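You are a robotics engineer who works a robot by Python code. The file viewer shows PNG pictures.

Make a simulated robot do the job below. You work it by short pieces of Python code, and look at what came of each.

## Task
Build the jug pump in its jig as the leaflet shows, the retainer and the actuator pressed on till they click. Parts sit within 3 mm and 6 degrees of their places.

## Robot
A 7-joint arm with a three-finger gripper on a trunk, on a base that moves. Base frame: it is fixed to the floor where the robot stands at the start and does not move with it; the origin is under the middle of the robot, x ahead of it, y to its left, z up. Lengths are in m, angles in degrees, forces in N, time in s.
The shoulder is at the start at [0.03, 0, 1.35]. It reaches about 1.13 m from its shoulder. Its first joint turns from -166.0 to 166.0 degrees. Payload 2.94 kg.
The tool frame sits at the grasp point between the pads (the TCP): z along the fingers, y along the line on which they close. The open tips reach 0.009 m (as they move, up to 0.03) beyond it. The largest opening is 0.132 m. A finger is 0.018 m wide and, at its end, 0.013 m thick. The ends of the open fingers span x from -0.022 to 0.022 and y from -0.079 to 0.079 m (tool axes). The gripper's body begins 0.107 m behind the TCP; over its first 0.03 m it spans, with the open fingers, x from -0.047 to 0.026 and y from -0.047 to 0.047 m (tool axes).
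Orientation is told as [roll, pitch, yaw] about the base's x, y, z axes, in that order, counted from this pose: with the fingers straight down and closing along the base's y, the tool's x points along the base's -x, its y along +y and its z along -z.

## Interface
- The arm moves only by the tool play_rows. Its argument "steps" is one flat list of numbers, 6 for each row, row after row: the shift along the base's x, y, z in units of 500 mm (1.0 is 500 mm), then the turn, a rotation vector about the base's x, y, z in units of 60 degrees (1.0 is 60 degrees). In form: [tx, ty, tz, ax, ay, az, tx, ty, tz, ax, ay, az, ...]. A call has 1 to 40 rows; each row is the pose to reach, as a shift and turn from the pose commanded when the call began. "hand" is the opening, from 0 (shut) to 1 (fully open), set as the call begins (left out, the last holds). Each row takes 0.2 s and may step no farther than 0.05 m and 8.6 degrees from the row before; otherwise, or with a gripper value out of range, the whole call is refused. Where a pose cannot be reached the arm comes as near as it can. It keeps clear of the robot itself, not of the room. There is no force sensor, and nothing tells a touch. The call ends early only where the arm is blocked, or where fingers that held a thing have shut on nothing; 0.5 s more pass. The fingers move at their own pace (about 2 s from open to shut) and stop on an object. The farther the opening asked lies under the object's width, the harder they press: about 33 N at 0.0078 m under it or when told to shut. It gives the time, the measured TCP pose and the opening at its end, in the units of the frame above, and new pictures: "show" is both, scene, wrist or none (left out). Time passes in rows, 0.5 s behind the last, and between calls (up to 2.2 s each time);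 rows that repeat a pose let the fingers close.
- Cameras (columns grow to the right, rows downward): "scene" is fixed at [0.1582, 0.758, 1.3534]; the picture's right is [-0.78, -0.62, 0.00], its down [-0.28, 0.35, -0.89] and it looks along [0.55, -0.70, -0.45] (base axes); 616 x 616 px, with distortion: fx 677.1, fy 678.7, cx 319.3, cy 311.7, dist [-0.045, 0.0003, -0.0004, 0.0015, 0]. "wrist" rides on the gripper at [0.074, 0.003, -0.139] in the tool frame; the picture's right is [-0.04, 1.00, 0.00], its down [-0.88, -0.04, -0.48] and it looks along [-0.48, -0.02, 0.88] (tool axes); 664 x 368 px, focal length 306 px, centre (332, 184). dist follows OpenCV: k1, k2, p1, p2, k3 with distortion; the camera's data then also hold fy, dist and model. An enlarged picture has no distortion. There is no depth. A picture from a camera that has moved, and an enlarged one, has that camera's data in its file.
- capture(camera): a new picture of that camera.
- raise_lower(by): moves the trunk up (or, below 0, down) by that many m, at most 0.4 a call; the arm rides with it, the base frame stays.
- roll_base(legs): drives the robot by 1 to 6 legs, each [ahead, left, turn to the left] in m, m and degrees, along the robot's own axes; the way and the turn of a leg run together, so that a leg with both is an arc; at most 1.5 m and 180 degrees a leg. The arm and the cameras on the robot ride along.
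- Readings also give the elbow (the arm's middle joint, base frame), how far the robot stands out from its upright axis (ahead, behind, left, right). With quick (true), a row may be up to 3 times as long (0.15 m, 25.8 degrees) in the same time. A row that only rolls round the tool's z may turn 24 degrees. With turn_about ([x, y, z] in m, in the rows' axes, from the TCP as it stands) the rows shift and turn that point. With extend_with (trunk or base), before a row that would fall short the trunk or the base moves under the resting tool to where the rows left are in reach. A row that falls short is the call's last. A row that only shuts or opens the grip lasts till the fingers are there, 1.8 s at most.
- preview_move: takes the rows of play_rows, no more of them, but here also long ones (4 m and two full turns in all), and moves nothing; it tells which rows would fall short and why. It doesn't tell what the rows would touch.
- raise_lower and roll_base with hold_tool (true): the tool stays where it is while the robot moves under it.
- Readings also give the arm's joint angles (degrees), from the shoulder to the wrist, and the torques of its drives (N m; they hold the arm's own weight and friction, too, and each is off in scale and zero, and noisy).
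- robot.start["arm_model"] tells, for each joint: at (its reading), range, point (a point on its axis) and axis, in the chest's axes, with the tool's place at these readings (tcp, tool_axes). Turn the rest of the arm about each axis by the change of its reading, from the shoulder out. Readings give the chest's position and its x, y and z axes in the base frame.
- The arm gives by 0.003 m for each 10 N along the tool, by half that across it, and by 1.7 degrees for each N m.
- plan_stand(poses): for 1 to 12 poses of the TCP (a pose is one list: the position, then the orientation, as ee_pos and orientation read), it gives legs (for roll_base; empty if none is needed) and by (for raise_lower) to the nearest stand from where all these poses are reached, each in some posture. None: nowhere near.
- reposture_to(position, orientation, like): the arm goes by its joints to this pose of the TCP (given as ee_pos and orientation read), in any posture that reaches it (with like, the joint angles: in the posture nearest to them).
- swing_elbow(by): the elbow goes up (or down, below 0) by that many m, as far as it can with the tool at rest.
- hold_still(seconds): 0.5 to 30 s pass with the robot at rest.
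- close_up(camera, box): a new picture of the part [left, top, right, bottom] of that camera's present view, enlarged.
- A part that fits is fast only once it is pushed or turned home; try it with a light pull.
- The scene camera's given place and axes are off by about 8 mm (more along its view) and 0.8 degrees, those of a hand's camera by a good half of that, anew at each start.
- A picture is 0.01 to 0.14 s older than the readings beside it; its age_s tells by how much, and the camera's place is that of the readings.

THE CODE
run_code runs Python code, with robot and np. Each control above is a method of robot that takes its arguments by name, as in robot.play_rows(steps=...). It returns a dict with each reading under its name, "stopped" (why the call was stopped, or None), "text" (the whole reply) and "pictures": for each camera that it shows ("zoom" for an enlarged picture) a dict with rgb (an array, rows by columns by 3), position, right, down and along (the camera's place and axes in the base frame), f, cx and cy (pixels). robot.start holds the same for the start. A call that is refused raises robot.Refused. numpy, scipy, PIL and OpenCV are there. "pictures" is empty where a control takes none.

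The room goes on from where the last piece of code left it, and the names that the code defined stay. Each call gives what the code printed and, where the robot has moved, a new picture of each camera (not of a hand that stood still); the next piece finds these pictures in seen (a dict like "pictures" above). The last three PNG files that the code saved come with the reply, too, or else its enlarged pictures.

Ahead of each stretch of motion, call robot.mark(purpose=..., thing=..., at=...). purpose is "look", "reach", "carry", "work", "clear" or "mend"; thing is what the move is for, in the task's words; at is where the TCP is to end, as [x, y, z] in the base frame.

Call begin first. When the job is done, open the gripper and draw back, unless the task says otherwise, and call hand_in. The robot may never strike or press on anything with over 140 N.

Request:
begin()

```text
The code runs in /workdir/runs/start0.
t: 0.0
ee_pos: [0.4753, -0.2487, 1.178]
orientation: [0.0, 0.1, 0.0]
grip_width: 0.1324
joint angles: [29.4, 7.7, 28.9, 101.1, 0.1, 42.1, -29.5]
joint torques: [0.55, -25.24, -19.51, -8.75, 0.13, 0.1, 0.14]
elbow: [0.2001, -0.0964, 1.7275]
trunk travel left (down, up): [-0.414, 0.126]
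robot x, y, heading: [-0.0019, -0.0021, 0.2]
stands out: [0.541, 0.27, 0.286, 0.338]
chest position: [0.0044, -0.0013, 1.3483]
chest axes: [[1.0, 0.0, -0.0037], [0.0, 1.0, 0.0008], [0.0037, -0.0008, 1.0]]
at 0 s; pictures: scene, wrist
```

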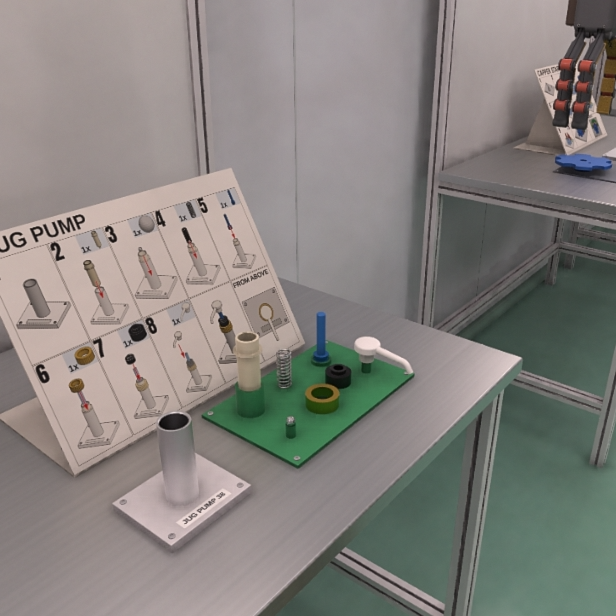

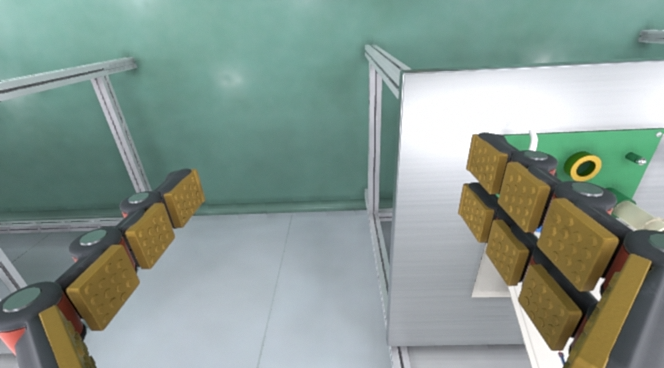

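```python
from PIL import Image
import json
print(robot.start.keys())
print({k:v for k,v in robot.start.items() if k not in('pictures',)})
def save(p,name):
    Image.fromarray(np.asarray(p['rgb']).astype(np.uint8)).save(name)
r=robot.close_up(camera='scene',box=[0,160,320,480])
print(r['text'])
p=r['pictures']['zoom']; print({k:v for k,v in p.items() if k!='rgb'}, p['rgb'].shape)
save(p,'a.png')
r=robot.close_up(camera='scene',box=[0,190,160,350]); save(r['pictures']['zoom'],'b.png')
r=robot.close_up(camera='scene',box=[130,160,290,320]); save(r['pictures']['zoom'],'c.png')
```

```text
dict_keys(['stopped', 'text', 't', 'ee_pos', 'orientation', 'grip_width', 'joint angles', 'joint torques', 'elbow', 'trunk travel left (down, up)', 'robot x, y, heading', 'stands out', 'chest position', 'chest axes', 'pictures', 'arm_model'])
{'stopped': None, 'text': 't: 0.0\nee_pos: [0.4753, -0.2487, 1.178]\norientation: [0.0, 0.1, 0.0]\ngrip_width: 0.1324\njoint angles: [29.4, 7.7, 28.9, 101.1, 0.1, 42.1, -29.5]\njoint torques: [0.55, -25.24, -19.51, -8.75, 0.13, 0.1, 0.14]\nelbow: [0.2001, -0.0964, 1.7275]\ntrunk travel left (down, up): [-0.414, 0.126]\nrobot x, y, heading: [-0.0019, -0.0021, 0.2]\nstands out: [0.541, 0.27, 0.286, 0.338]\nchest position: [0.0044, -0.0013, 1.3483]\nchest axes: [[1.0, 0.0, -0.0037], [0.0, 1.0, 0.0008], [0.0037, -0.0008, 1.0]]', 't': 0.0, 'ee_pos': [0.4753, -0.2487, 1.178], 'orientation': [0.0, 0.1, 0.0], 'grip_width': 0.1324, 'joint angles': [29.4, 7.7, 28.9, 101.1, 0.1, 42.1, -29.5], 'joint torques': [0.55, -25.24, -19.51, -8.75, 0.13, 0.1, 0.14], 'elbow': [0.2001, -0.0964, 1.7275], 'trunk travel left (down, up)': [-0.414, 0.126], 'robot x, y, heading': [-0.0019, -0.0021, 0.2], 'stands out': [0.541, 0.27, 0.286, 0.338], 'chest position': [0.0044, -0.0013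, 1.3483], 'chest axes': [[1.0, 0.0, -0.0037], [0.0, 1.0, 0.0008], [0.0037, -0.0008, 1.0]], 'arm_model': {'at': [29.45, 7.7, 28.89, 101.13, 0.11, 42.14, -29.53], 'range': [[-164.0, 164.0], [-84.0, 118.0], [-26.0, 95.0], [2.0, 147.0], [-164.0, 164.0], [-115.0, 115.0], [-172.0, 172.0]], 'point': [[0.0256, 0.001, -0.1768], [0.025, 0.0011, 0.0012], [0.0502, -0.0134, 0.2229], [0.1948, -0.0952, 0.3782], [0.2992, -0.1541, 0.3089], [0.4644, -0.2471, 0.1019], [0.4649, -0.2472, 0.0319]], 'axis': [[0.0037, -0.0008, -1.0], [0.4916, 0.8708, 0.0011], [0.4916, 0.8708, 0.0011], [0.4916, 0.8708, 0.0011], [0.5885, -0.3313, -0.7375], [0.4928, 0.8701, 0.0024], [0.0064, -0.0009, -1.0]], 'slides': [False, False, False, False, False, False, False], 'tcp': [0.4661, -0.2473, -0.1661], 'tool_axes': [[-1.0, 0.0, -0.0064], [0.0, 1.0, -0.0009], [0.0064, -0.0009, -1.0]]}}
1.89 times; it has an f, cx and cy of its own
{'position': array([0.1582, 0.758 , 1.3534]), 'right': array([-0.7849, -0.6196,  0.    ]), 'down': array([-0.2788,  0.3533, -0.893 ]), 'along': array([ 0.5533, -0.701 , -0.4501]), 'f': 1283.1, 'cx': 614.6, 'cy': 291.8, 'age_s': 0.065} (616, 616, 3)
at 0 s; pictures: a.png, b.png, c.png
```

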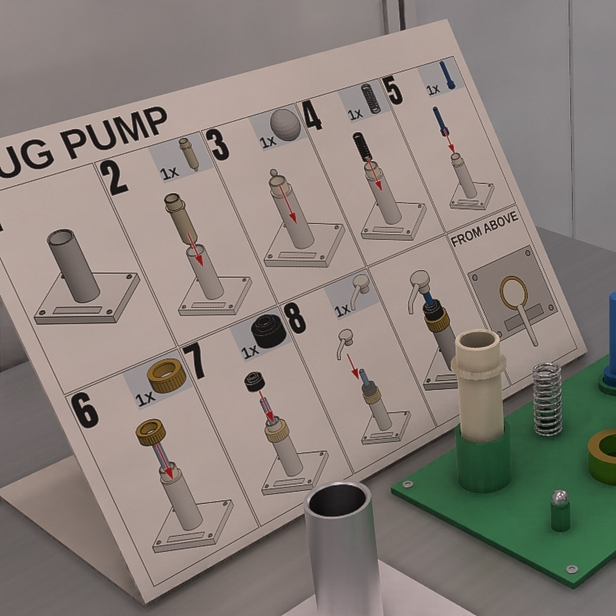

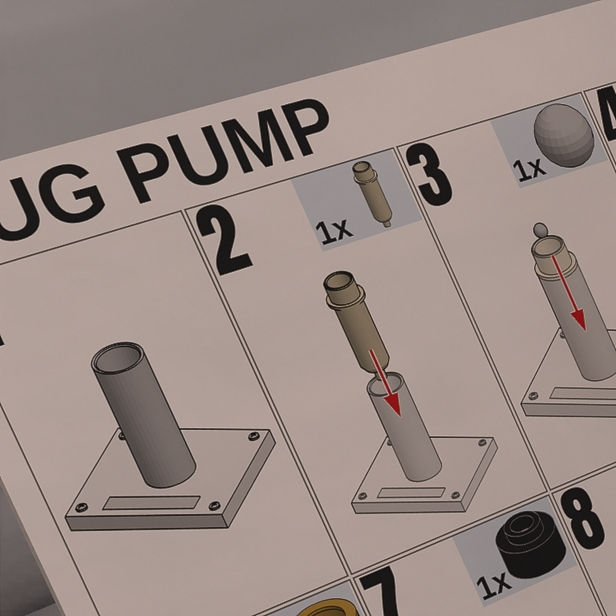

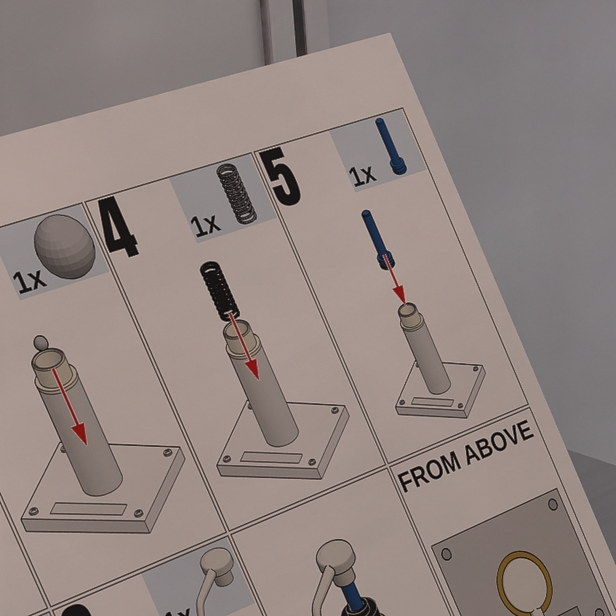

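```python
def zoom(box,name,cam='scene'):
    r=robot.close_up(camera=cam,box=box); p=r['pictures']['zoom']; save(p,name); return p
zoom([30,330,160,460],'a.png')
zoom([120,290,230,400],'b.png')
zoom([200,260,310,370],'c.png')
```

```text
at 0 s; pictures: a.png, b.png, c.png
```

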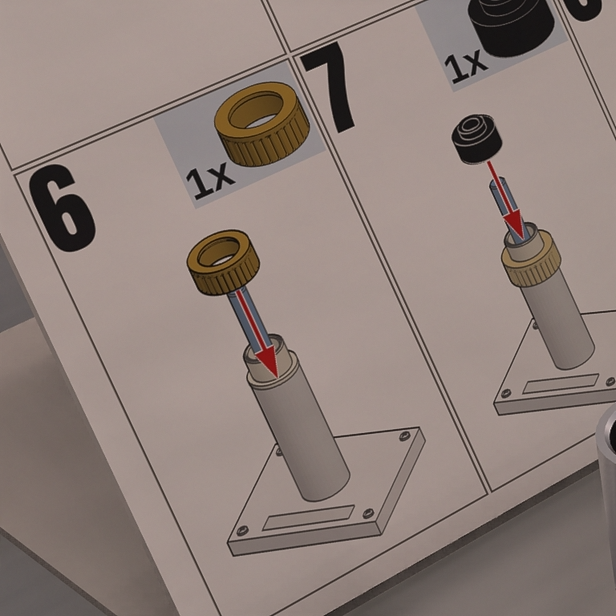

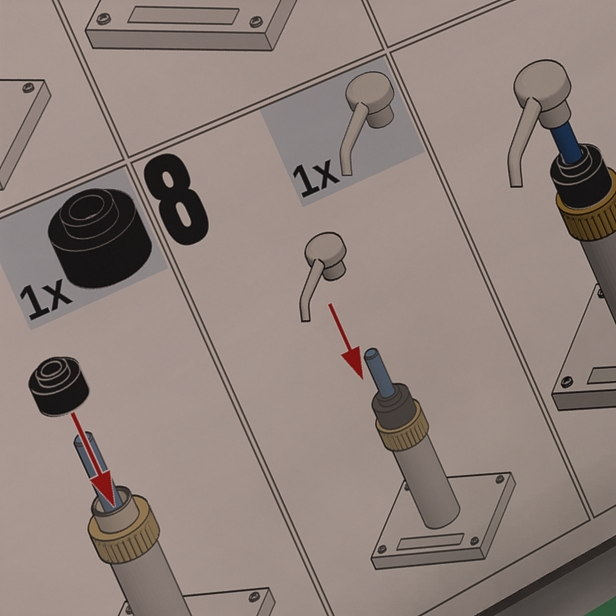

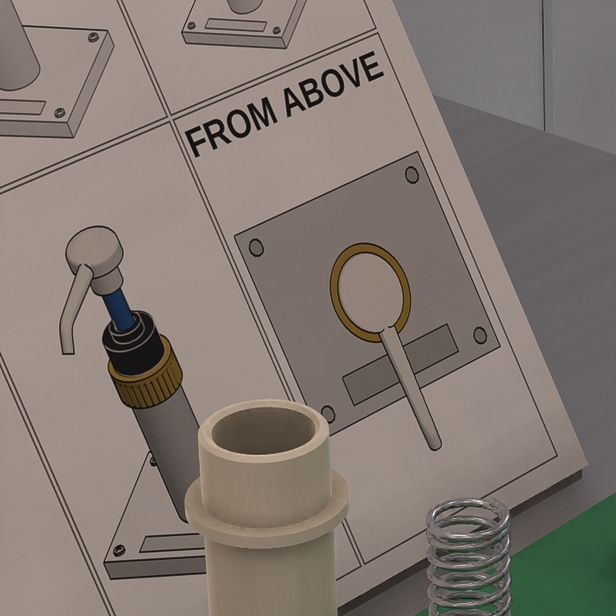

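```python
zoom([195,285,425,515],'a.png')
zoom([100,400,260,560],'b.png')
zoom([295,300,420,425],'c.png')
```

```text
at 0 s; pictures: a.png, b.png, c.png
```

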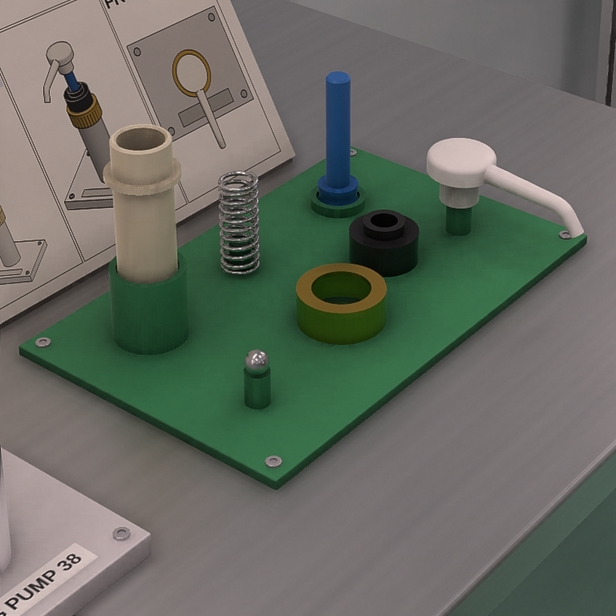

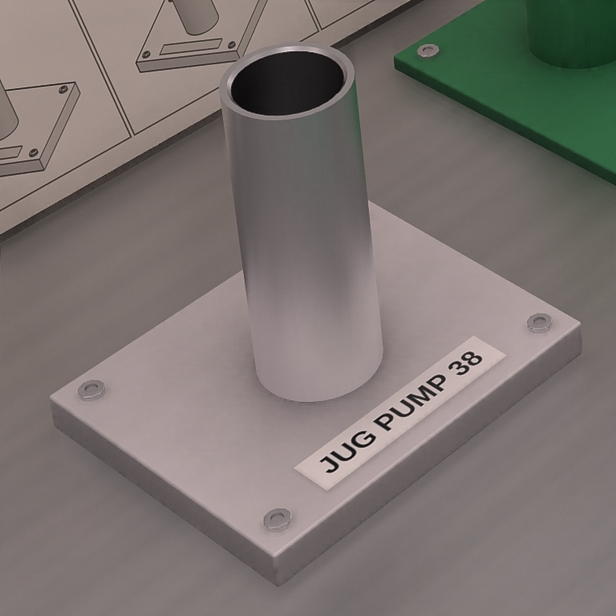

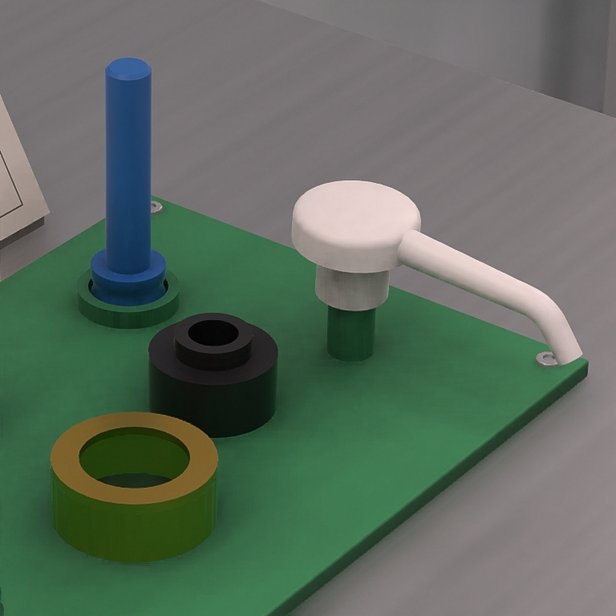

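```python
S0=robot.start['pictures']['scene']; W0=robot.start['pictures']['wrist']
print({k:v for k,v in S0.items() if k!='rgb'});print({k:v for k,v in W0.items() if k!='rgb'})
wz=zoom([540,115,664,239],'a.png','wrist'); print({k:v for k,v in wz.items() if k!='rgb'},wz['rgb'].shape)
wz2=zoom([380,40,664,368],'b.png','wrist'); print({k:v for k,v in wz2.items() if k!='rgb'},wz2['rgb'].shape)
sz=zoom([500,0,616,140],'c.png'); print({k:v for k,v in sz.items() if k!='rgb'},sz['rgb'].shape)
```

```text
{'position': array([0.1582, 0.758 , 1.3534]), 'right': array([-0.7849, -0.6196,  0.    ]), 'down': array([-0.2788,  0.3533, -0.893 ]), 'along': array([ 0.5533, -0.701 , -0.4501]), 'f': 677.1, 'cx': 319.3, 'cy': 311.7, 'fy': 678.7, 'dist': array([-0.045 ,  0.0003, -0.0004,  0.0015,  0.    ]), 'model': 'radial', 'age_s': 0.065}
{'position': array([ 0.4017, -0.2458,  1.3168]), 'right': array([ 4.330e-02,  9.991e-01, -7.000e-04]), 'down': array([ 0.88  , -0.0379,  0.4734]), 'along': array([ 0.4729, -0.0212, -0.8808]), 'f': 306.5, 'cx': 332.0, 'cy': 184.0, 'age_s': 0.071}
{'position': array([ 0.4017, -0.2458,  1.3168]), 'right': array([ 4.330e-02,  9.991e-01, -7.000e-04]), 'down': array([ 0.88  , -0.0379,  0.4734]), 'along': array([ 0.4729, -0.0212, -0.8808]), 'f': 909.5, 'cx': -321.3, 'cy': 204.8, 'age_s': 0.071} (368, 664, 3)
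{'position': array([ 0.4017, -0.2458,  1.3168]), 'right': array([ 4.330e-02,  9.991e-01, -7.000e-04]), 'down': array([ 0.88  , -0.0379,  0.4734]), 'along': array([ 0.4729, -0.0212, -0.8808]), 'f': 343.8, 'cx': 291.5, 'cy': 161.6, 'age_s': 0.071} (368, 664, 3)
{'position': array([0.1582, 0.758 , 1.3534]), 'right': array([-0.7849, -0.6196,  0.    ]), 'down': array([-0.2788,  0.3533, -0.893 ]), 'along': array([ 0.5533, -0.701 , -0.4501]), 'f': 2895.8, 'cx': -724.6, 'cy': 1352.3, 'age_s': 0.065} (616, 616, 3)
at 0 s; pictures: a.png, b.png, c.png
```

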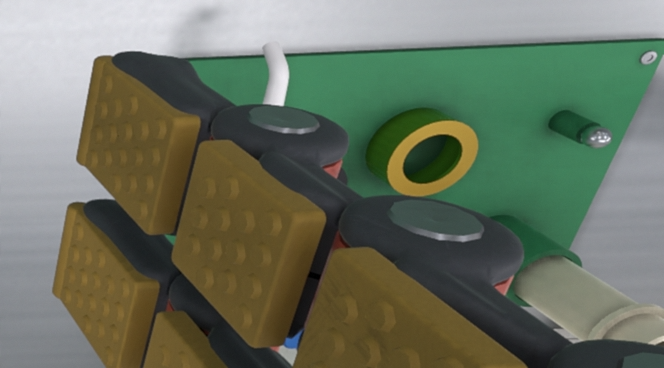

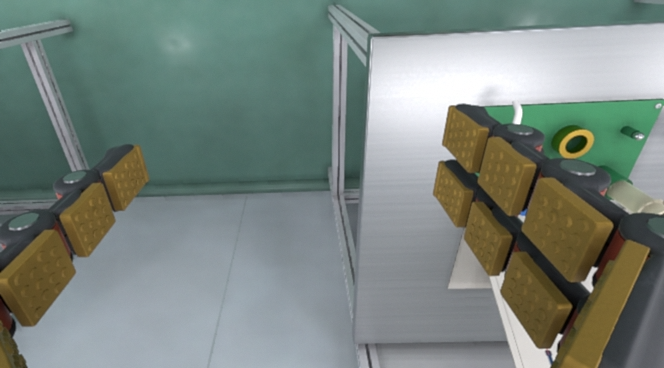

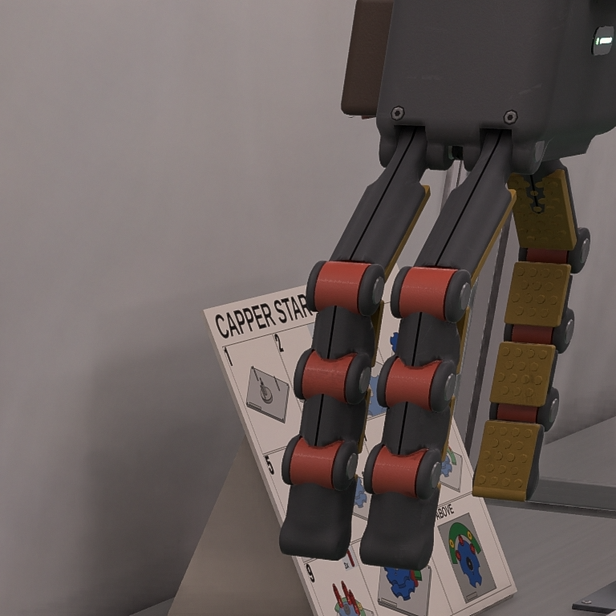

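```python
import cv2
def ray(p,u,v):
    if 'dist' in p and p.get('dist') is not None:
        K=np.array([[p['f'],0,p['cx']],[0,p.get('fy',p['f']),p['cy']],[0,0,1]])
        x,y=cv2.undistortPoints(np.array([[[u,v]]],float),K,np.array(p['dist']))[0,0]
    else:
        x=(u-p['cx'])/p['f']; y=(v-p['cy'])/p['f']
    d=np.array(p['along'])+x*np.array(p['right'])+y*np.array(p['down'])
    return np.array(p['position']),d/np.linalg.norm(d)
def proj(p,X):
    X=np.atleast_2d(X)-np.array(p['position'])
    x=X@np.array(p['right']);y=X@np.array(p['down']);z=X@np.array(p['along'])
    x=x/z;y=y/z
    if 'dist' in p and p.get('dist') is not None:
        k1,k2,p1,p2,k3=p['dist'];r2=x*x+y*y;s=1+k1*r2+k2*r2*r2+k3*r2**3
        x,y=x*s+2*p1*x*y+p2*(r2+2*x*x),y*s+p1*(r2+2*y*y)+2*p2*x*y
    return np.stack([p['cx']+p['f']*x,p['cy']+p.get('fy',p['f'])*y],1).squeeze()
def tri(*rs):
    A=np.zeros((3,3));b=np.zeros(3)
    for o,d in rs:
        M=np.eye(3)-np.outer(d,d);A+=M;b+=M@o
    X=np.linalg.solve(A,b)
    return X,[float(np.linalg.norm((np.eye(3)-np.outer(d,d))@(X-o))) for o,d in rs]
def onz(p,u,v,z):
    o,d=ray(p,u,v); return o+d*(z-o[2])/d[2]
np.set_printoptions(precision=4,suppress=True,linewidth=150)
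tz=zoom([195,285,425,515],'a.png')
print('ball',tri(ray(tz,257,360),ray(wz,598,136)))
print('screw',tri(ray(tz,273.5,461),ray(wz,648,58)))
print('collar',tri(ray(tz,341.5,288),ray(wz,433,157)))
print('spout',tri(ray(tz,577,233),ray(wz,272,46)))
```

```text
ball (array([0.6177, 0.2415, 0.861 ]), [0.007056046986220287, 0.007056046986220289])
screw (array([0.5824, 0.2725, 0.8391]), [0.007042385321404249, 0.007042385321404172])
collar (array([0.6299, 0.1624, 0.8545]), [0.007086369086460495, 0.007086369086460595])
spout (array([0.5598, 0.0534, 0.8595]), [0.0065469342909352125, 0.006546934290935244])
at 0 s; pictures: a.png
```

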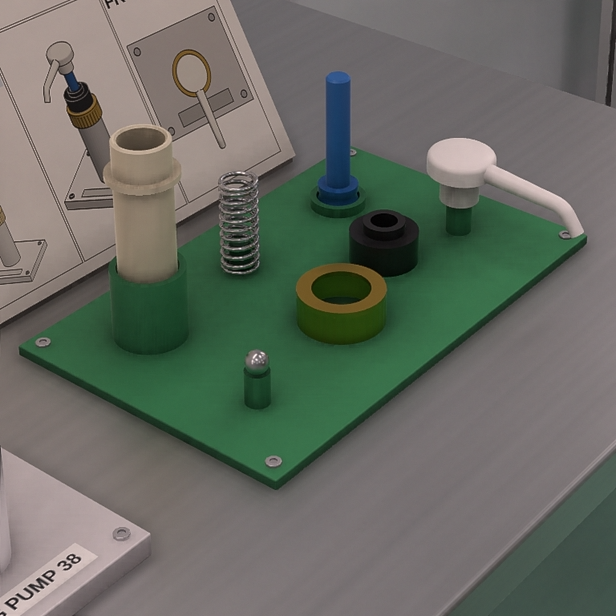

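```python
zb=zoom([205,322,305,422],'a.png')
zc=zoom([265,350,365,450],'b.png')
zd=zoom([310,300,415,405],'c.png')
for n,(u,v) in dict(c1=(277,484),c2=(20,349),c3=(586,236),body=(150,330),spring=(240,264),piston=(338,203),ret=(384,256),act=(458,228),collar=(341,317),ball=(258,400)).items():
    print(n,onz(tz,u,v,0.837))
jz=robot.close_up(camera='scene',box=[100,400,260,560])['pictures']['zoom']
for n,(u,v) in dict(c1=(277,559),c2=(51,399),c3=(581,323),ctr=(320,362)).items():
    print(n,onz(jz,u,v,0.843))
```

```text
c1 [0.5639 0.2838 0.837 ]
c2 [0.7268 0.2842 0.837 ]
c3 [0.5643 0.0238 0.837 ]
body [0.6881 0.2333 0.837 ]
spring [0.6925 0.1603 0.837 ]
piston [0.6905 0.0795 0.837 ]
ret [0.6378 0.1072 0.837 ]
act [0.6231 0.0598 0.837 ]
collar [0.6208 0.1658 0.837 ]
ball [0.6094 0.2433 0.837 ]
c1 [0.5798 0.462  0.843 ]
c2 [0.6759 0.4622 0.843 ]
c3 [0.5802 0.3464 0.843 ]
ctr [0.6278 0.405  0.843 ]
at 0 s; pictures: a.png, b.png, c.png
```

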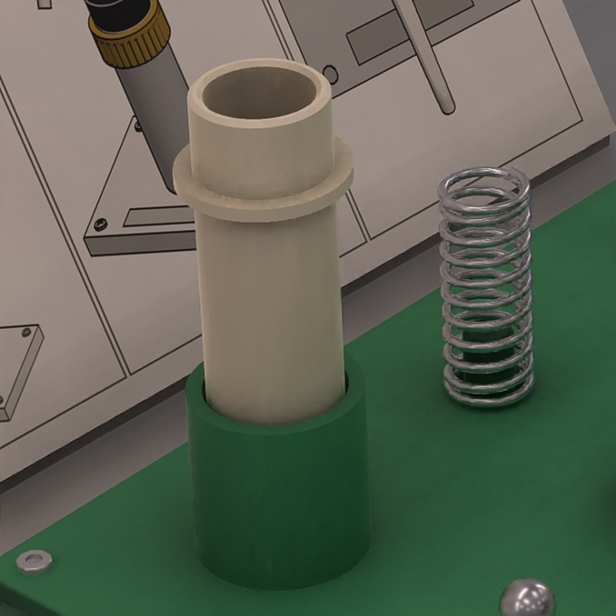

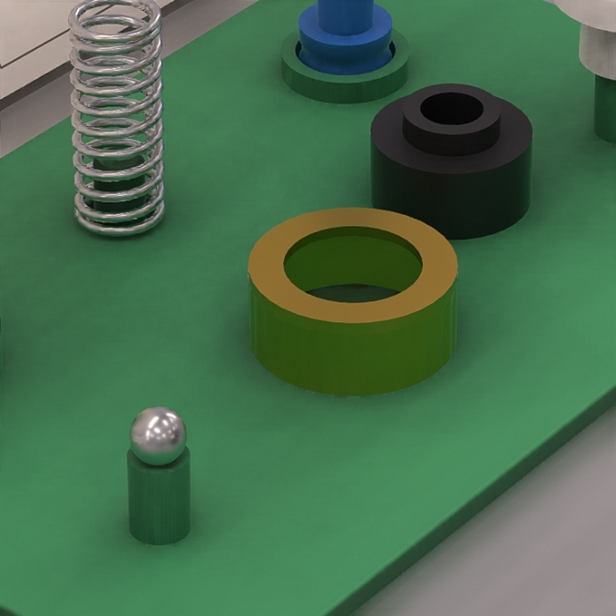

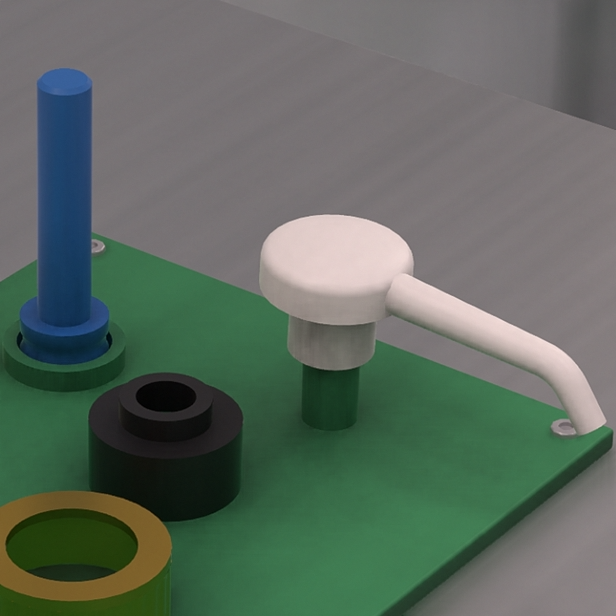

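```python
def hz(p,u,v,xy):
    # height on the vertical axis through xy nearest to the ray
    o,d=ray(p,u,v); X,_=tri((o,d),(np.array([xy[0],xy[1],0.]),np.array([0,0,1.]))); return X[2]
def wid(p,px,X):
    D=np.array(X)-p['position']; z=D@p['along']; x=(D@p['right'])/z
    return px*z/p['f']/np.sqrt(1+x*x)
Z=0.837
b=onz(zb,283,528,Z);print('body holder',b,wid(zb,176,b))
for n,u,v,w in [('holder top',277,388,181),('flange top',263,170,180),('top',260,93,143),('bore',260,93,112)]:
    z=hz(zb,u,v,b);print(n,z-Z,wid(zb,w,[b[0],b[1],z]))
s=onz(zb,489,382,Z);print('spring',s,wid(zb,91,s),hz(zb,485,188,s)-Z)
c=onz(zc,354,335,Z);print('collar',c,wid(zc,205,c),hz(zc,353,264,c)-Z,wid(zc,139,c))
bl=onz(zc,160,526,Z);print('ball',bl,wid(zc,60,bl),hz(zc,158,435,bl)-Z,wid(zc,56,bl+[0,0,.02]),hz(zc,158,453,bl)-Z)
r_=onz(zd,166,481,Z);print('ret',r_,wid(zd,151,r_),hz(zd,166,418,r_)-Z,hz(zd,166,396,r_)-Z,wid(zd,92,r_),wid(zd,60,r_))
p_=onz(zd,65,360,Z);print('piston',p_,wid(zd,120,p_),hz(zd,65,316,p_)-Z,hz(zd,65,79,p_)-Z,wid(zd,89,p_),wid(zd,52,p_))
a_=onz(zd,330,416,Z);print('act',a_,wid(zd,54,a_),hz(zd,331,349,a_)-Z,hz(zd,335,286,a_)-Z,hz(zd,337,250,a_)-Z,wid(zd,86,a_),wid(zd,153,a_+[0,0,.03]))
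j=onz(jz,320,360,0.843);print('jig',j,wid(jz,126,j));zt=hz(jz,287,82,j);print(zt,wid(jz,135,[j[0],j[1],zt]),wid(jz,112,[j[0],j[1],zt]))
print('leaflet bottom',onz(S0,76,476,0.833),onz(S0,305,344,0.833),onz(S0,0,418,0.833))
print('table',onz(S0,522,360,0.833),onz(S0,265,612,0.833))
o,d=ray(S0,233,169); L=onz(S0,305,344,0.833); print('leaflet top',o+d*(L[1]-o[1])/d[1])
```

```text
body holder [0.689  0.2318 0.837 ] 0.03771425272251792
holder top 0.035686157814401764 0.03808251050878924
flange top 0.0888459093222711 0.036830181857111885
top 0.10690994894351513 0.02897820204284568
bore 0.10690994894351513 0.022696214187403613
spring [0.692  0.1607 0.837 ] 0.020698976437421104 0.05101534620782344
collar [0.6198 0.1665 0.837 ] 0.044441012682821156 0.018340492802682906 0.030133174453229956
ball [0.609 0.244 0.837] 0.012127545433683815 0.02243064001570272 0.011197832862158714 0.018039565511271283
ret [0.6361 0.1094 0.837 ] 0.03617538460328925 0.01768539366458366 0.023791816049348102 0.022040631678825237 0.014374325007929501
piston [0.6898 0.0802 0.837 ] 0.030278078254111152 0.012833191038627345 0.07948867300110163 0.022456241371799107 0.013120500576781501
act [0.6221 0.0608 0.837 ] 0.013268331438886756 0.019141366904569912 0.036869939397934814 0.04686656990886873 0.021131046365634464 0.03707196732704407
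jig [0.6284 0.4044 0.843 ] 0.03557325520864175
0.9406617879786947 0.03575068973643657 0.029659831485043666
leaflet bottom [0.7578 0.4548 0.833 ] [0.7462 0.049  0.833 ] [0.9357 0.4515 0.833 ]
table [ 0.4597 -0.1147  0.833 ] [0.46   0.4561 0.833 ]
leaflet top [0.8837 0.049  1.0868]
at 0 s; pictures: none, as the robot has not moved
```

```python
from scipy.spatial.transform import Rotation as Rot
cmd=np.array(robot.start['ee_pos'],float); cmdR=Rot.identity()
LOG=[]; last=robot.start
def path_rows(wps,v=0.04,acc=0.015,rot=None,blend=0.0,minrows=1):
    P=[cmd.copy()]+[np.array(w,float) for w in wps]
    if blend>0 and len(P)>2:
        Q=[P[0]]
        for a,b_,c_ in zip(P[:-2],P[1:-1],P[2:]):
            r1=min(blend,np.linalg.norm(b_-a)*0.5);r2=min(blend,np.linalg.norm(c_-b_)*0.5)
            s0=b_+(a-b_)/np.linalg.norm(a-b_)*r1;s1=b_+(c_-b_)/np.linalg.norm(c_-b_)*r2
            for t in np.linspace(0,1,12): Q.append((1-t)**2*s0+2*t*(1-t)*b_+t*t*s1)
        Q.append(P[-1]);P=Q
    P=np.array(P);s=np.r_[0,np.cumsum(np.linalg.norm(np.diff(P,axis=0),axis=1))];L=s[-1]
    n=max(1,minrows)
    while True:
        k=np.arange(1,n+1);st=np.minimum(v,np.minimum(k,n+1-k)*acc)
        if st.sum()>=L: break
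        n+=1
    fr=np.cumsum(st)/st.sum()
    pts=np.stack([np.interp(fr*L,s,P[:,i]) for i in range(3)],1)
    rv=np.zeros(3) if rot is None else (rot*cmdR.inv()).as_rotvec(degrees=True)
    rows=np.hstack([(pts-cmd)/0.5,np.outer(fr,rv)/60])
    return rows
def go(wps,hand=None,rot=None,hold=0,**kw):
    global cmd,cmdR,last
    if np.ndim(wps)==1: wps=[wps]
    rows=path_rows(wps,rot=rot,**kw)
    if hold: rows=np.vstack([rows]+[rows[-1:]]*hold)
    a=dict(steps=[float(x) for x in rows.ravel()])
    if hand is not None: a['hand']=float(hand)
    r=robot.play_rows(**a); last=r
    cmd=np.array(wps[-1],float)
    if rot is not None: cmdR=rot
    LOG.append((cmd.copy(),r))
    print('rows',len(rows),'t',r['t'],'stopped',r['stopped'],'cmd',cmd,'ee',r['ee_pos'],'ori',r['orientation'],'w',r['grip_width'],'tq',r['joint torques'])
    return r
VIEWS={}
def snap(name,cam,box=None,fn=None):
    r=robot.capture(camera=cam) if box is None else robot.close_up(camera=cam,box=[float(x) for x in box])
    p=r['pictures'][cam if box is None else 'zoom']; p=dict(p); p['cam']=cam; p['ee']=np.array(last['ee_pos']); p['ori']=np.array(last['orientation']); p['cmd']=cmd.copy()
    VIEWS[name]=p
    if fn: save(p,fn)
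    return p
robot.mark(purpose='reach',thing='pump body',at=[0.689,0.232,0.95])
go([0.585,0.02,1.09],hand=0.38)
print(last['text'])
```

```text
rows 10 t 3.2 stopped None cmd [0.585 0.02  1.09 ] ee [0.5849, 0.021, 1.092] ori [0.0, 0.1, -0.1] w 0.0504 tq [0.7, -29.86, -20.58, -8.13, 0.27, 0.18, 0.11]
t: 3.2
ee_pos: [0.5849, 0.021, 1.092]
orientation: [0.0, 0.1, -0.1]
grip_width: 0.0504
joint angles: [-1.9, 18.9, 31.7, 93.3, 0.2, 36.0, 1.9]
joint torques: [0.7, -29.86, -20.58, -8.13, 0.27, 0.18, 0.11]
elbow: [0.2996, 0.008, 1.6711]
joints allow a turn about the tool's z of: [170.0, -170.0]
trunk travel left (down, up): [-0.414, 0.126]
robot x, y, heading: [-0.0019, -0.0021, 0.2]
stands out: [0.638, 0.27, 0.29, 0.27]
chest position: [0.0064, 0.0013, 1.3495]
chest axes: [[1.0, 0.0, -0.0048], [0.0, 1.0, -0.0011], [0.0048, 0.0011, 1.0]]
at 3 s; pictures: scene, wrist
```

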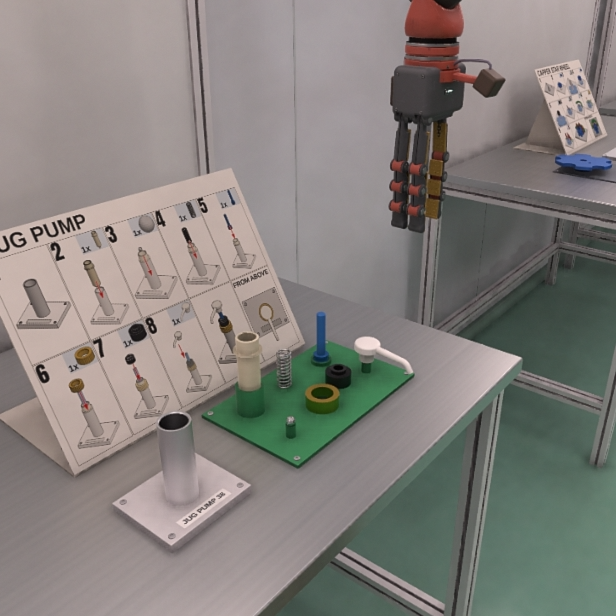

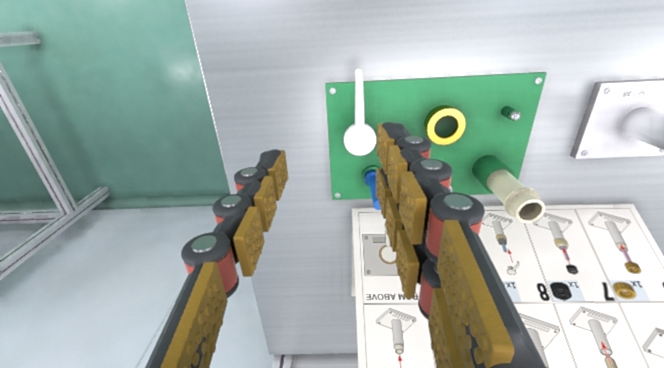

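```python
VIEWS['w0']=dict(wz,cam='wrist',ee=np.array(robot.start['ee_pos']),ori=np.array(robot.start['orientation']))
VIEWS['s0g']=dict(sz,cam='scene',ee=np.array(robot.start['ee_pos']),ori=np.array(robot.start['orientation']))
p=snap('w1','wrist');print({k:v for k,v in p.items() if k!='rgb'})
snap('w1a','wrist',[300,60,560,204],'a.png')
snap('w1b','wrist',[404,70,664,230],'b.png')
snap('s1g','scene',[350,55,530,235],'c.png');
```

```text
{'position': array([0.511, 0.022, 1.231]), 'right': array([0.045 , 0.999 , 0.0013]), 'down': array([ 0.8793, -0.0403,  0.4748]), 'along': array([ 0.4743, -0.0202, -0.8802]), 'f': 306.5, 'cx': 332.0, 'cy': 184.0, 'age_s': 0.072, 'cam': 'wrist', 'ee': array([0.5849, 0.021 , 1.092 ]), 'ori': array([ 0. ,  0.1, -0.1]), 'cmd': array([0.585, 0.02 , 1.09 ])}
at 3 s; pictures: a.png, b.png, c.png
```

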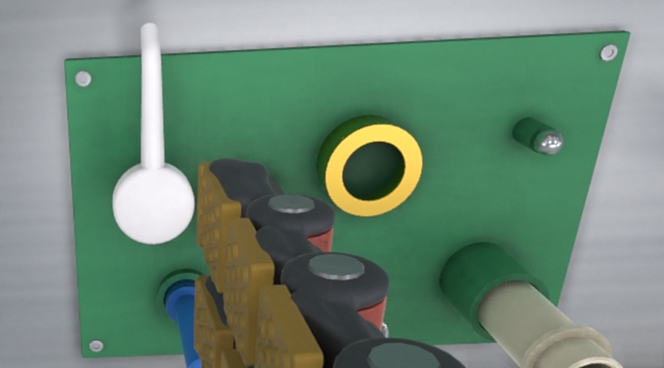

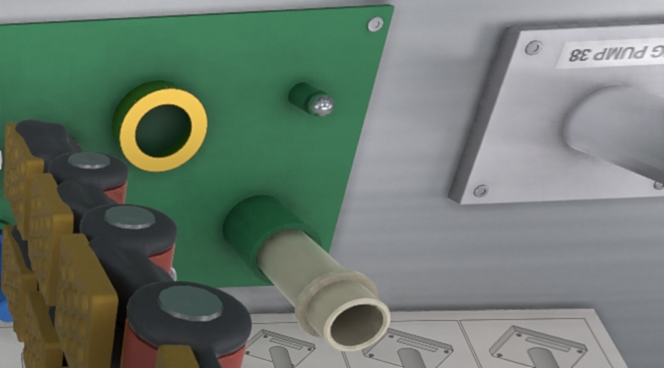

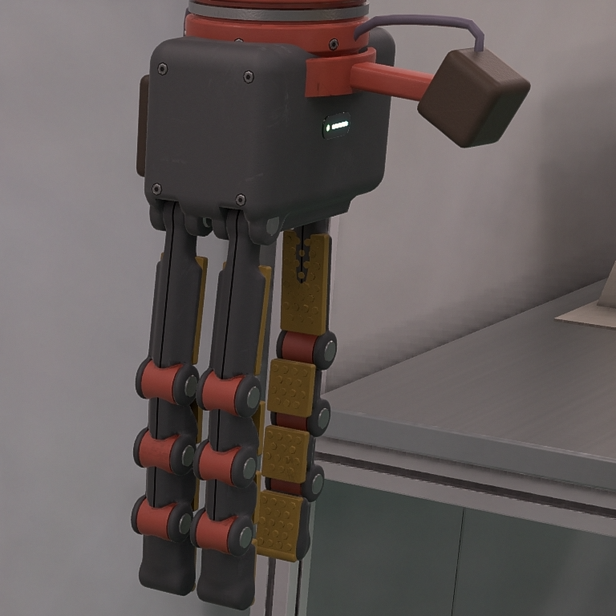

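```python
from PIL import ImageDraw
from scipy import ndimage as ndi
from scipy.optimize import least_squares, minimize
def zbox(cam,u,v,k=6):
    W,H=(616,616) if cam=='scene' else (664,368)
    w,h=W/k,H/k
    l=min(max(u-w/2,0),W-w);t=min(max(v-h/2,0),H-h)
    return [l,t,l+w,t+h]
def symc(img,u,v,r,search=8):
    g=ndi.gaussian_filter(img.astype(float),(1,1,0))
    yy,xx=np.mgrid[-r:r+1,-r:r+1];m=(xx**2+yy**2<=r*r)&(yy>=0);xx=xx[m];yy=yy[m]
    def cost(c):
        A=np.stack([ndi.map_coordinates(g[...,k],[c[1]+yy,c[0]+xx],order=1,mode='nearest') for k in range(3)])
        B=np.stack([ndi.map_coordinates(g[...,k],[c[1]-yy,c[0]-xx],order=1,mode='nearest') for k in range(3)])
        mu=(A.mean(1,keepdims=True)+B.mean(1,keepdims=True))/2
        return ((A-B)**2).sum()/(((A-mu)**2+(B-mu)**2).sum()+1e-6)
    best=min(((cost((u+a,v+b)),u+a,v+b) for a in range(-search,search+1,2) for b in range(-search,search+1,2)))
    res=minimize(cost,best[1:],method='Nelder-Mead',options=dict(initial_simplex=[[best[1],best[2]],[best[1]+1,best[2]],[best[1],best[2]+1]],xatol=0.05,fatol=1e-4))
    return res.x
OBS={}   # (station,cam,name)->dict
def addobs(st,name,p,u,v,sig=1.0):
    OBS[(st,p['cam'],name)]=dict(x=(u-p['cx'])/p['f'],y=(v-p['cy'])/p['f'],s=sig/p['f'],p={k:p[k] for k in('position','right','down','along','ee','ori')})
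def feats(st,cam,d,fn='a.png'):
    full=snap(st+cam,cam);tiles=[]
    for name,(u,v,r) in d.items():
        p=snap(st+cam+name,cam,zbox(cam,u,v))
        o,dd=ray(full,u,v);uu,vv=proj(p,o+dd)
        c=symc(p['rgb'],uu,vv,int(r*6))
        addobs(st,name,p,c[0]+.5,c[1]+.5)
        h=max(30,int(r*6*1.3))
        im=Image.fromarray(p['rgb']).transform((180,180),Image.EXTENT,(c[0]+.5-h,c[1]+.5-h,c[0]+.5+h,c[1]+.5+h),Image.BICUBIC)
        dr=ImageDraw.Draw(im);dr.line([80,90,100,90],fill=(255,0,0));dr.line([90,80,90,100],fill=(255,0,0));dr.text((2,2),name,fill=(255,255,0));tiles.append(im)
    n=len(tiles);M=Image.new('RGB',(180*min(n,5),180*((n+4)//5)))
    for i,t in enumerate(tiles):M.paste(t,(180*(i%5),180*(i//5)))
    M.save(fn)
def z2f(p,u,v,full):
    o,d=ray(p,u,v);return tuple(proj(full,o+d))
W1=VIEWS['w1'];A=VIEWS['w1a'];B=VIEWS['w1b']
feats('1','wrist',dict(t_nl=z2f(A,609,52,W1)+(4,),t_nr=z2f(A,83,78,W1)+(4,),t_fr=z2f(A,96,346,W1)+(3.5,),j_nr=z2f(B,534,47,W1)+(4,),j_fr=z2f(B,481,190,W1)+(4,)),'a.png')
G=VIEWS['s1g']
feats('1','scene',dict(t_nl=z2f(tz,273.5,461,S0)+(4,),t_fl=z2f(tz,43,342,S0)+(4,),j_nr=z2f(jz,539,322,S0)+(4,),j_nl=z2f(jz,277,519,S0)+(4,),j_fl=z2f(jz,91,389,S0)+(4,),
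  g1=z2f(G,162,69,S0)+(2.5,),g2=z2f(G,249,76,S0)+(2.5,),g3=z2f(G,156,189,S0)+(2,),g4=z2f(G,241,199,S0)+(2,)),'b.png')
snap('w1c','wrist',zbox('wrist',515,195),'c.png');
```

```text
at 3 s; pictures: a.png, b.png, c.png
```

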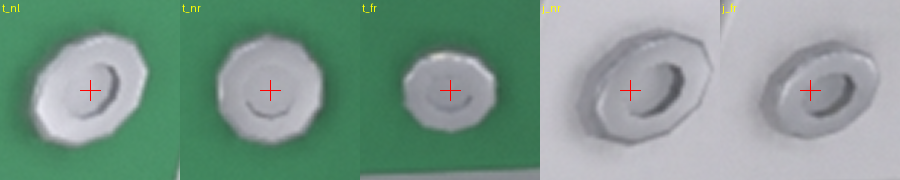

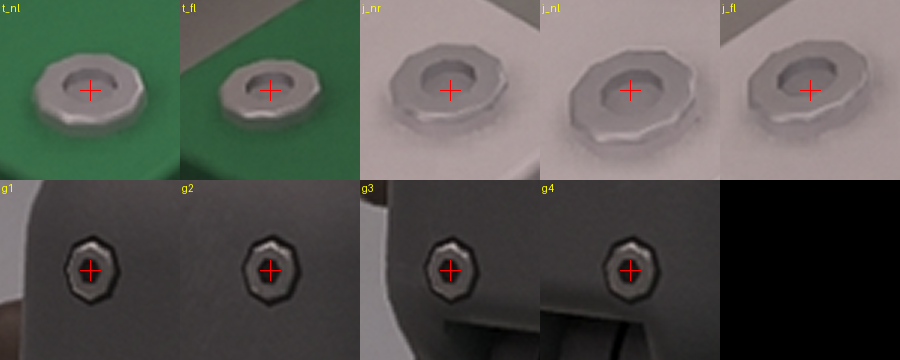

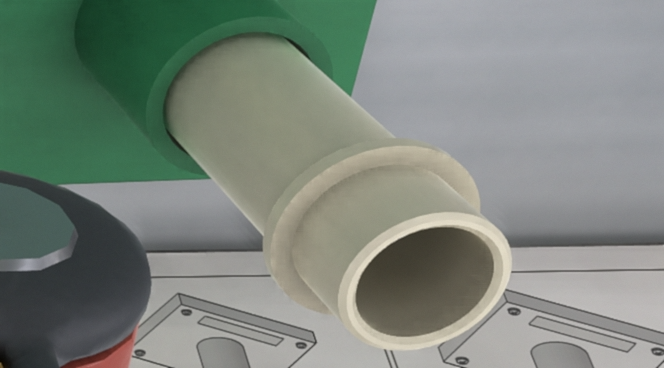

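```python
def nudge(st,cam,**kw):
    for name,(tx,ty) in kw.items():
        o=OBS[(st,cam,name)];f=VIEWS[st+cam+name]['f'];k=o.get('h',31)/90
        o['x']+=(tx-90)*k/f;o['y']+=(ty-90)*k/f
nudge('1','wrist',t_nl=(95,88),t_nr=(90,92),t_fr=(90,95),j_nr=(110,87),j_fr=(106,92))
nudge('1','scene',t_nl=(90,85),t_fl=(90,86),j_nr=(88,78),j_nl=(92,90),j_fl=(87,77))
def circ(c,r,th): return np.stack([c[0]+r*np.cos(th),c[1]+r*np.sin(th),np.full_like(th,c[2])],1)
def fitcirc(p,pts,z,w=3,draw=None,arcs=None):
    # horizontal circle at height z through rough picture points, refined on the edges
    Q=np.array([onz(p,u,v,z)[:2] for u,v in pts])
    s=np.linalg.lstsq(np.c_[2*Q,np.ones(len(Q))],(Q**2).sum(1),rcond=None)[0];c=np.array([s[0],s[1],z]);r=np.sqrt(s[2]+s[0]**2+s[1]**2)
    g=ndi.gaussian_filter(p['rgb'].astype(float),(0.8,0.8,0))
    th=np.linspace(0,2*np.pi,120,endpoint=False)
    if arcs is not None:
        uv=proj(p,circ(c,r,th))-proj(p,c);an=np.degrees(np.arctan2(uv[:,1],uv[:,0]))
        th=th[np.any([((an-a)%360)<=((b-a)%360) for a,b in arcs],0)]
    for it in range(2):
        uv=proj(p,circ(c,r,th));t=proj(p,circ(c,r,th+1e-3))-uv;n=np.c_[t[:,1],-t[:,0]];n/=np.linalg.norm(n,axis=1)[:,None]
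        ww=w if it==0 else 2
        k=np.arange(-ww,ww+.01,.25);P=uv[:,None,:]+k[None,:,None]*n[:,None,:]
        def samp(P): return np.stack([ndi.map_coordinates(g[...,ch],[P[...,1]-.5,P[...,0]-.5],order=3,mode='nearest') for ch in range(3)],-1)
        gr=np.linalg.norm(samp(P+.5*n[:,None,:])-samp(P-.5*n[:,None,:]),axis=-1)
        i=gr.argmax(1);ok=(i>0)&(i<len(k)-1);E=P[np.arange(len(th)),i][ok]
        Q=np.array([onz(p,u,v,z)[:2] for u,v in E]);sc=np.linalg.norm(c-p['position'])/p['f']
        res=least_squares(lambda s:(np.linalg.norm(Q-s[:2],axis=1)-s[2])/sc,[c[0],c[1],r],loss='cauchy',f_scale=0.4,x_scale=1e-3)
        c=np.array([res.x[0],res.x[1],z]);r=res.x[2]
    if draw is not None:
        dr=ImageDraw.Draw(draw)
        for u,v in proj(p,circ(c,r,np.linspace(0,2*np.pi,60))): dr.point((u-.5,v-.5),fill=(255,0,0))
    return c,r,float(np.median(np.abs(res.fun)))
def addc(st,name,p,c,sig=0.7):
    u,v=proj(p,c);addobs(st,name,p,u,v,sig)
def I(p): return Image.fromarray(p['rgb']).copy()
p=VIEWS['w1c'];im=I(p);c,r,e=fitcirc(p,[(356,290),(440,227),(495,268),(405,336)],0.944,draw=im);print(c,r,e);addc('1','body',p,c);im.save('a.png')
p=snap('sbody','scene',[205,322,305,422]);im=I(p);c,r,e=fitcirc(p,[(203,95),(260,67),(315,92),(260,120)],0.944,draw=im);print(c,r,e);addc('1','body',p,c);im.save('b.png')
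p=snap('scol','scene',[265,350,365,450]);im=I(p);c,r,e=fitcirc(p,[(284,264),(353,226),(423,264),(353,302)],0.855,draw=im);print(c,r,e)
c,r,e=fitcirc(p,[(249,264),(353,208),(458,264),(353,323)],0.855,draw=im);print(c,r,e);addc('1','collar',p,c);addobs('1','ball',p,158.5,435.5,1.5);im.save('c.png')
p=VIEWS['w1a'];c,r,e=fitcirc(p,[(342,175),(375,141),(405,168),(370,201)],0.855);print(c,r,e);addc('1','collar',p,c,0.4);addobs('1','ball',p,548.5,142,1)
p=VIEWS['w0'];c,r,e=fitcirc(p,[(404,163),(437,135),(463,153),(428,184)],0.855);print(c,r,e);addc('0','collar',p,c,0.5);addobs('0','ball',p,598,136,1);addobs('0','t_nl',p,649,58,1)
p=VIEWS['s0g'];addobs('0','g3',p,*(symc(p['rgb'],397,113,8,2)+.5));addobs('0','g4',p,*(symc(p['rgb'],510,117,8,2)+.5))
```

```text
[0.7107 0.2357 0.944 ] 0.012309435767344947 0.2519871860201147
[0.6886 0.2321 0.944 ] 0.011576029024070664 0.15525739408306208
[0.6203 0.1663 0.855 ] 0.01487053028397483 0.28414456210040107
[0.6203 0.1663 0.855 ] 0.022413327782067324 0.2864404533081422
[0.6384 0.1618 0.855 ] 0.01530525161792529 0.07213538124858632
[0.6389 0.1668 0.855 ] 0.015386820818668559 0.10142900626996974
at 3 s; pictures: a.png, b.png, c.png
```

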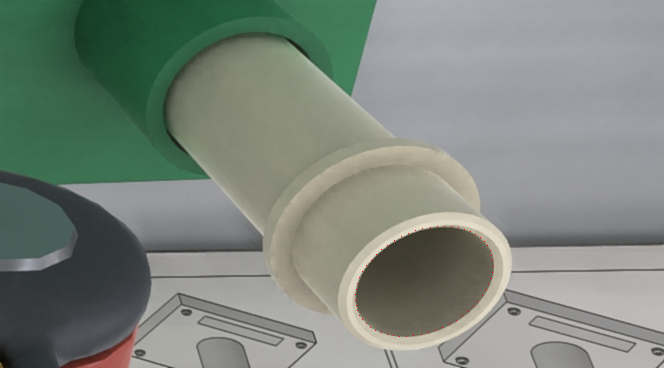

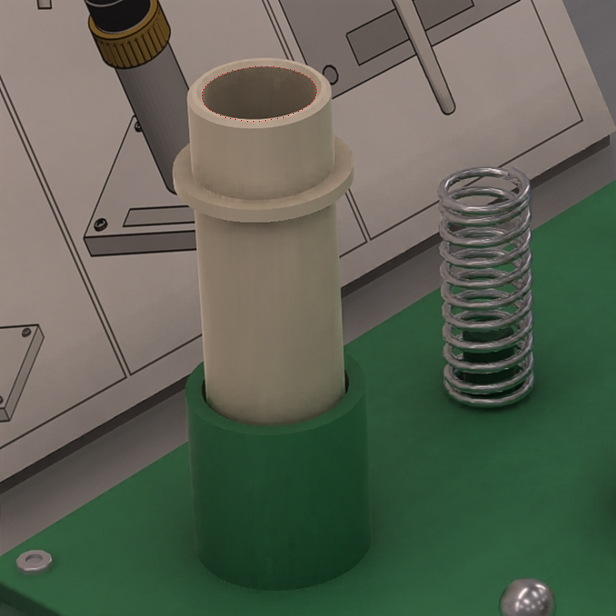

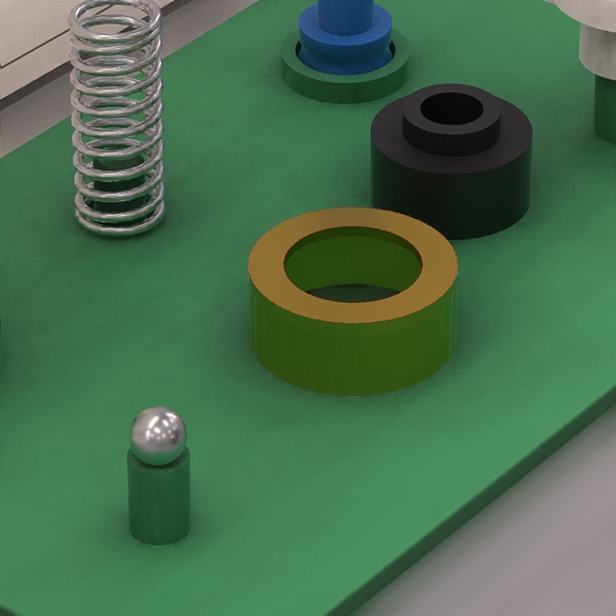

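```python
R0=np.diag([-1.,1,-1])
def toolR(ori): return Rot.from_euler('xyz',ori,degrees=True).as_matrix()@R0
def camR(p):
    M=np.stack([p['right'],p['down'],p['along']],1);U,_,Vt=np.linalg.svd(M);return U@Vt
# nominal wrist mount
_w=[VIEWS['w0'],VIEWS['w1']]
MR=Rot.from_matrix([toolR(p['ori']).T@camR(p) for p in _w]).mean().as_matrix()
MT=np.mean([toolR(p['ori']).T@(p['position']-p['ee']) for p in _w],0);print(MT,MR)
ST={'0':(np.array(robot.start['ee_pos']),camR(VIEWS['w0'])@MR.T),'1':(VIEWS['w1']['ee'],camR(VIEWS['w1'])@MR.T)}
def station(st):
    p=snap('w'+st,'wrist');ST[st]=(p['ee'],camR(p)@MR.T);return p
SR=camR(S0);SP=np.array(S0['position'])
CAL={}
def rv(x): return Rot.from_rotvec(x).as_matrix()
EXTRA=[]
def BA(verbose=True,sp=0.0004,sr=0.08):
    sts=sorted({k[0] for k in OBS});names=sorted({k[2] for k in OBS})
    istool=lambda n:n[0] in 'gf' and n[1].isdigit()
    x0=[np.zeros(12),np.zeros(6*len(sts))]
    for n in names:
        if n in CAL.get('pts',{}): x0.append(CAL['pts'][n]);continue
        k=[k for k in OBS if k[2]==n][0];o=OBS[k];d=camR(o['p'])@[o['x'],o['y'],1];P=o['p']['position']
        if istool(n):
            t,R=ST[k[0]];X=P+d*((t-P)@d)/(d@d);x0.append(R.T@(X-t))
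        else: x0.append(P+d*(0.86-P[2])/d[2])
    x0=np.concatenate(x0)
    def unpack(x):
        S=(SP+x[0:3],rv(x[3:6])@SR);M=(MT+x[6:9],rv(x[9:12])@MR)
        T={s:(ST[s][0]+x[12+6*i:15+6*i],rv(x[15+6*i:18+6*i])@ST[s][1]) for i,s in enumerate(sts)}
        b=12+6*len(sts);P={n:x[b+3*i:b+3*i+3] for i,n in enumerate(names)}
        return S,M,T,P
    def f(x):
        S,M,T,P=unpack(x);r=[]
        for (s,cam,n),o in OBS.items():
            t,R=T[s];X=t+R@P[n] if istool(n) else P[n]
            c,C=S if cam=='scene' else (t+R@M[0],R@M[1])
            q=C.T@(X-c);r+=[(q[0]/q[2]-o['x'])/o['s'],(q[1]/q[2]-o['y'])/o['s']]
        r+=list(x[0:3]/0.008)+list(x[3:6]/np.radians(.8))+list(x[6:9]/0.004)+list(x[9:12]/np.radians(.5))
        for i in range(len(sts)): r+=list(x[12+6*i:15+6*i]/sp)+list(x[15+6*i:18+6*i]/np.radians(sr))
        for pre in('t_','j_'):
            zs=np.array([P[n][2] for n in names if n.startswith(pre)]);r+=list((zs-zs.mean())/0.0001)
        b=12+6*len(sts);r+=list((x[b:]-x0[b:])/1.0)
        for e in EXTRA: r+=list(e(P))
        return np.array(r)
    res=least_squares(f,x0,x_scale=1e-3,loss='soft_l1',f_scale=2.5)
    S,M,T,P=unpack(res.x);CAL.update(S=S,M=M,T=T,pts=P,x=res.x)
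    cov=np.linalg.pinv(res.jac.T@res.jac);sd=np.sqrt(np.diag(cov))
    if verbose:
        x=res.x;print('cost',res.cost);print('scene',x[:3]*1e3,np.degrees(x[3:6]),'wrist',x[6:9]*1e3,np.degrees(x[9:12]),'sd',sd[6:9]*1e3,np.degrees(sd[9:12]))
        for i,s in enumerate(sts): print(s,x[12+6*i:15+6*i]*1e3,np.degrees(x[15+6*i:18+6*i]))
        b=12+6*len(sts)
        for i,n in enumerate(names): print(n,P[n],sd[b+3*i:b+3*i+3]*1e3)
        rr=res.fun[:2*len(OBS)].reshape(-1,2)
        print('big',[(k,np.round(q,1)) for k,q in zip(OBS,rr) if np.abs(q).max()>2])
BA()
```

```text
[ 0.074   0.0019 -0.1388] [[-0.0433 -0.8788 -0.4752]
 [ 0.9991 -0.0383 -0.0203]
 [-0.0004 -0.4756  0.8797]]
cost 2.9283592745881353
scene [0.3334 5.1916 9.483 ] [-0.2229 -0.3647  0.2588] wrist [ 0.0766 -1.2716  2.1835] [ 0.205  -0.1408  0.0614] sd [3.7337 3.8493 3.9027] [0.2761 0.4177 0.2037]
0 [0.0272 0.0339 0.0025] [ 0.01   -0.0112 -0.0141]
1 [-0.028  -0.0465 -0.0239] [-0.014   0.0064  0.0132]
ball [0.625  0.2375 0.8625] [4.5585 4.0363 5.2028]
body [0.705  0.2271 0.9505] [4.4649 4.0204 4.8784]
collar [0.6374 0.1577 0.8581] [4.64   4.1031 5.1855]
g1 [-0.0414  0.0014 -0.1643] [531.3886 838.6519 119.7121]
g2 [-0.0153 -0.0152 -0.1619] [501.3365 856.593  122.2789]
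g3 [-0.0146  0.0438 -0.1305] [7.2102 8.0453 4.6323]
g4 [ 0.0194  0.0441 -0.1305] [7.1373 8.2972 4.5486]
j_fl [0.6853 0.4522 0.8474] [4.8167 4.2112 5.3246]
j_fr [0.6857 0.3516 0.8474] [4.8181 4.1014 5.3246]
j_nl [0.6039 0.452  0.8474] [4.4357 4.1564 5.3246]
j_nr [0.6039 0.3508 0.8474] [4.5277 4.0622 5.3227]
t_fl [0.7405 0.2685 0.8413] [5.4443 4.4257 5.2591]
t_fr [0.7408 0.0186 0.8413] [5.6775 4.5684 5.2591]
t_nl [0.5894 0.2683 0.8413] [4.5466 4.0246 5.2572]
t_nr [0.5904 0.0177 0.8413] [4.8104 4.4076 5.2591]
big []
at 3 s; pictures: none, as the robot has not moved
```

```python
robot.mark(purpose='reach',thing='pump body',at=[0.705,0.227,0.96])
go([0.705,0.227,1.005])
W2=station('2')
def fix(p,T=None):
    q=dict(p)
    if p.get('cam','scene')=='scene': c,C=CAL['S']
    else:
        t,R=(p['ee'],camR(p)@MR.T) if T is None else T
        c,C=t+R@CAL['M'][0],R@CAL['M'][1]
    q.update(position=c,right=C[:,0],down=C[:,1],along=C[:,2]);return q
for n,X in CAL['pts'].items():
    if n[0]!='g': print(n,proj(fix(W2),X))
```

```text
rows 9 t 5.5 stopped None cmd [0.705 0.227 1.005] ee [0.7039, 0.2266, 1.0062] ori [-0.1, 0.2, -0.1] w 0.0504 tq [1.25, -39.62, -23.31, -9.22, 0.26, -0.03, -0.03]
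ball [345.9656  10.266 ]
body [338.0233 145.4897]
collar [250.6074  32.6537]
j_fl [582.2599  73.6066]
j_fr [470.7224  79.3372]
j_nl [617.155  -35.0203]
j_nr [486.9795 -27.4484]
t_fl [378.1634 137.4113]
t_fr [140.7955 147.8435]
t_nl [382.5113 -42.4358]
t_nr [ 77.0895 -22.882 ]
at 5 s; pictures: scene, wrist
```

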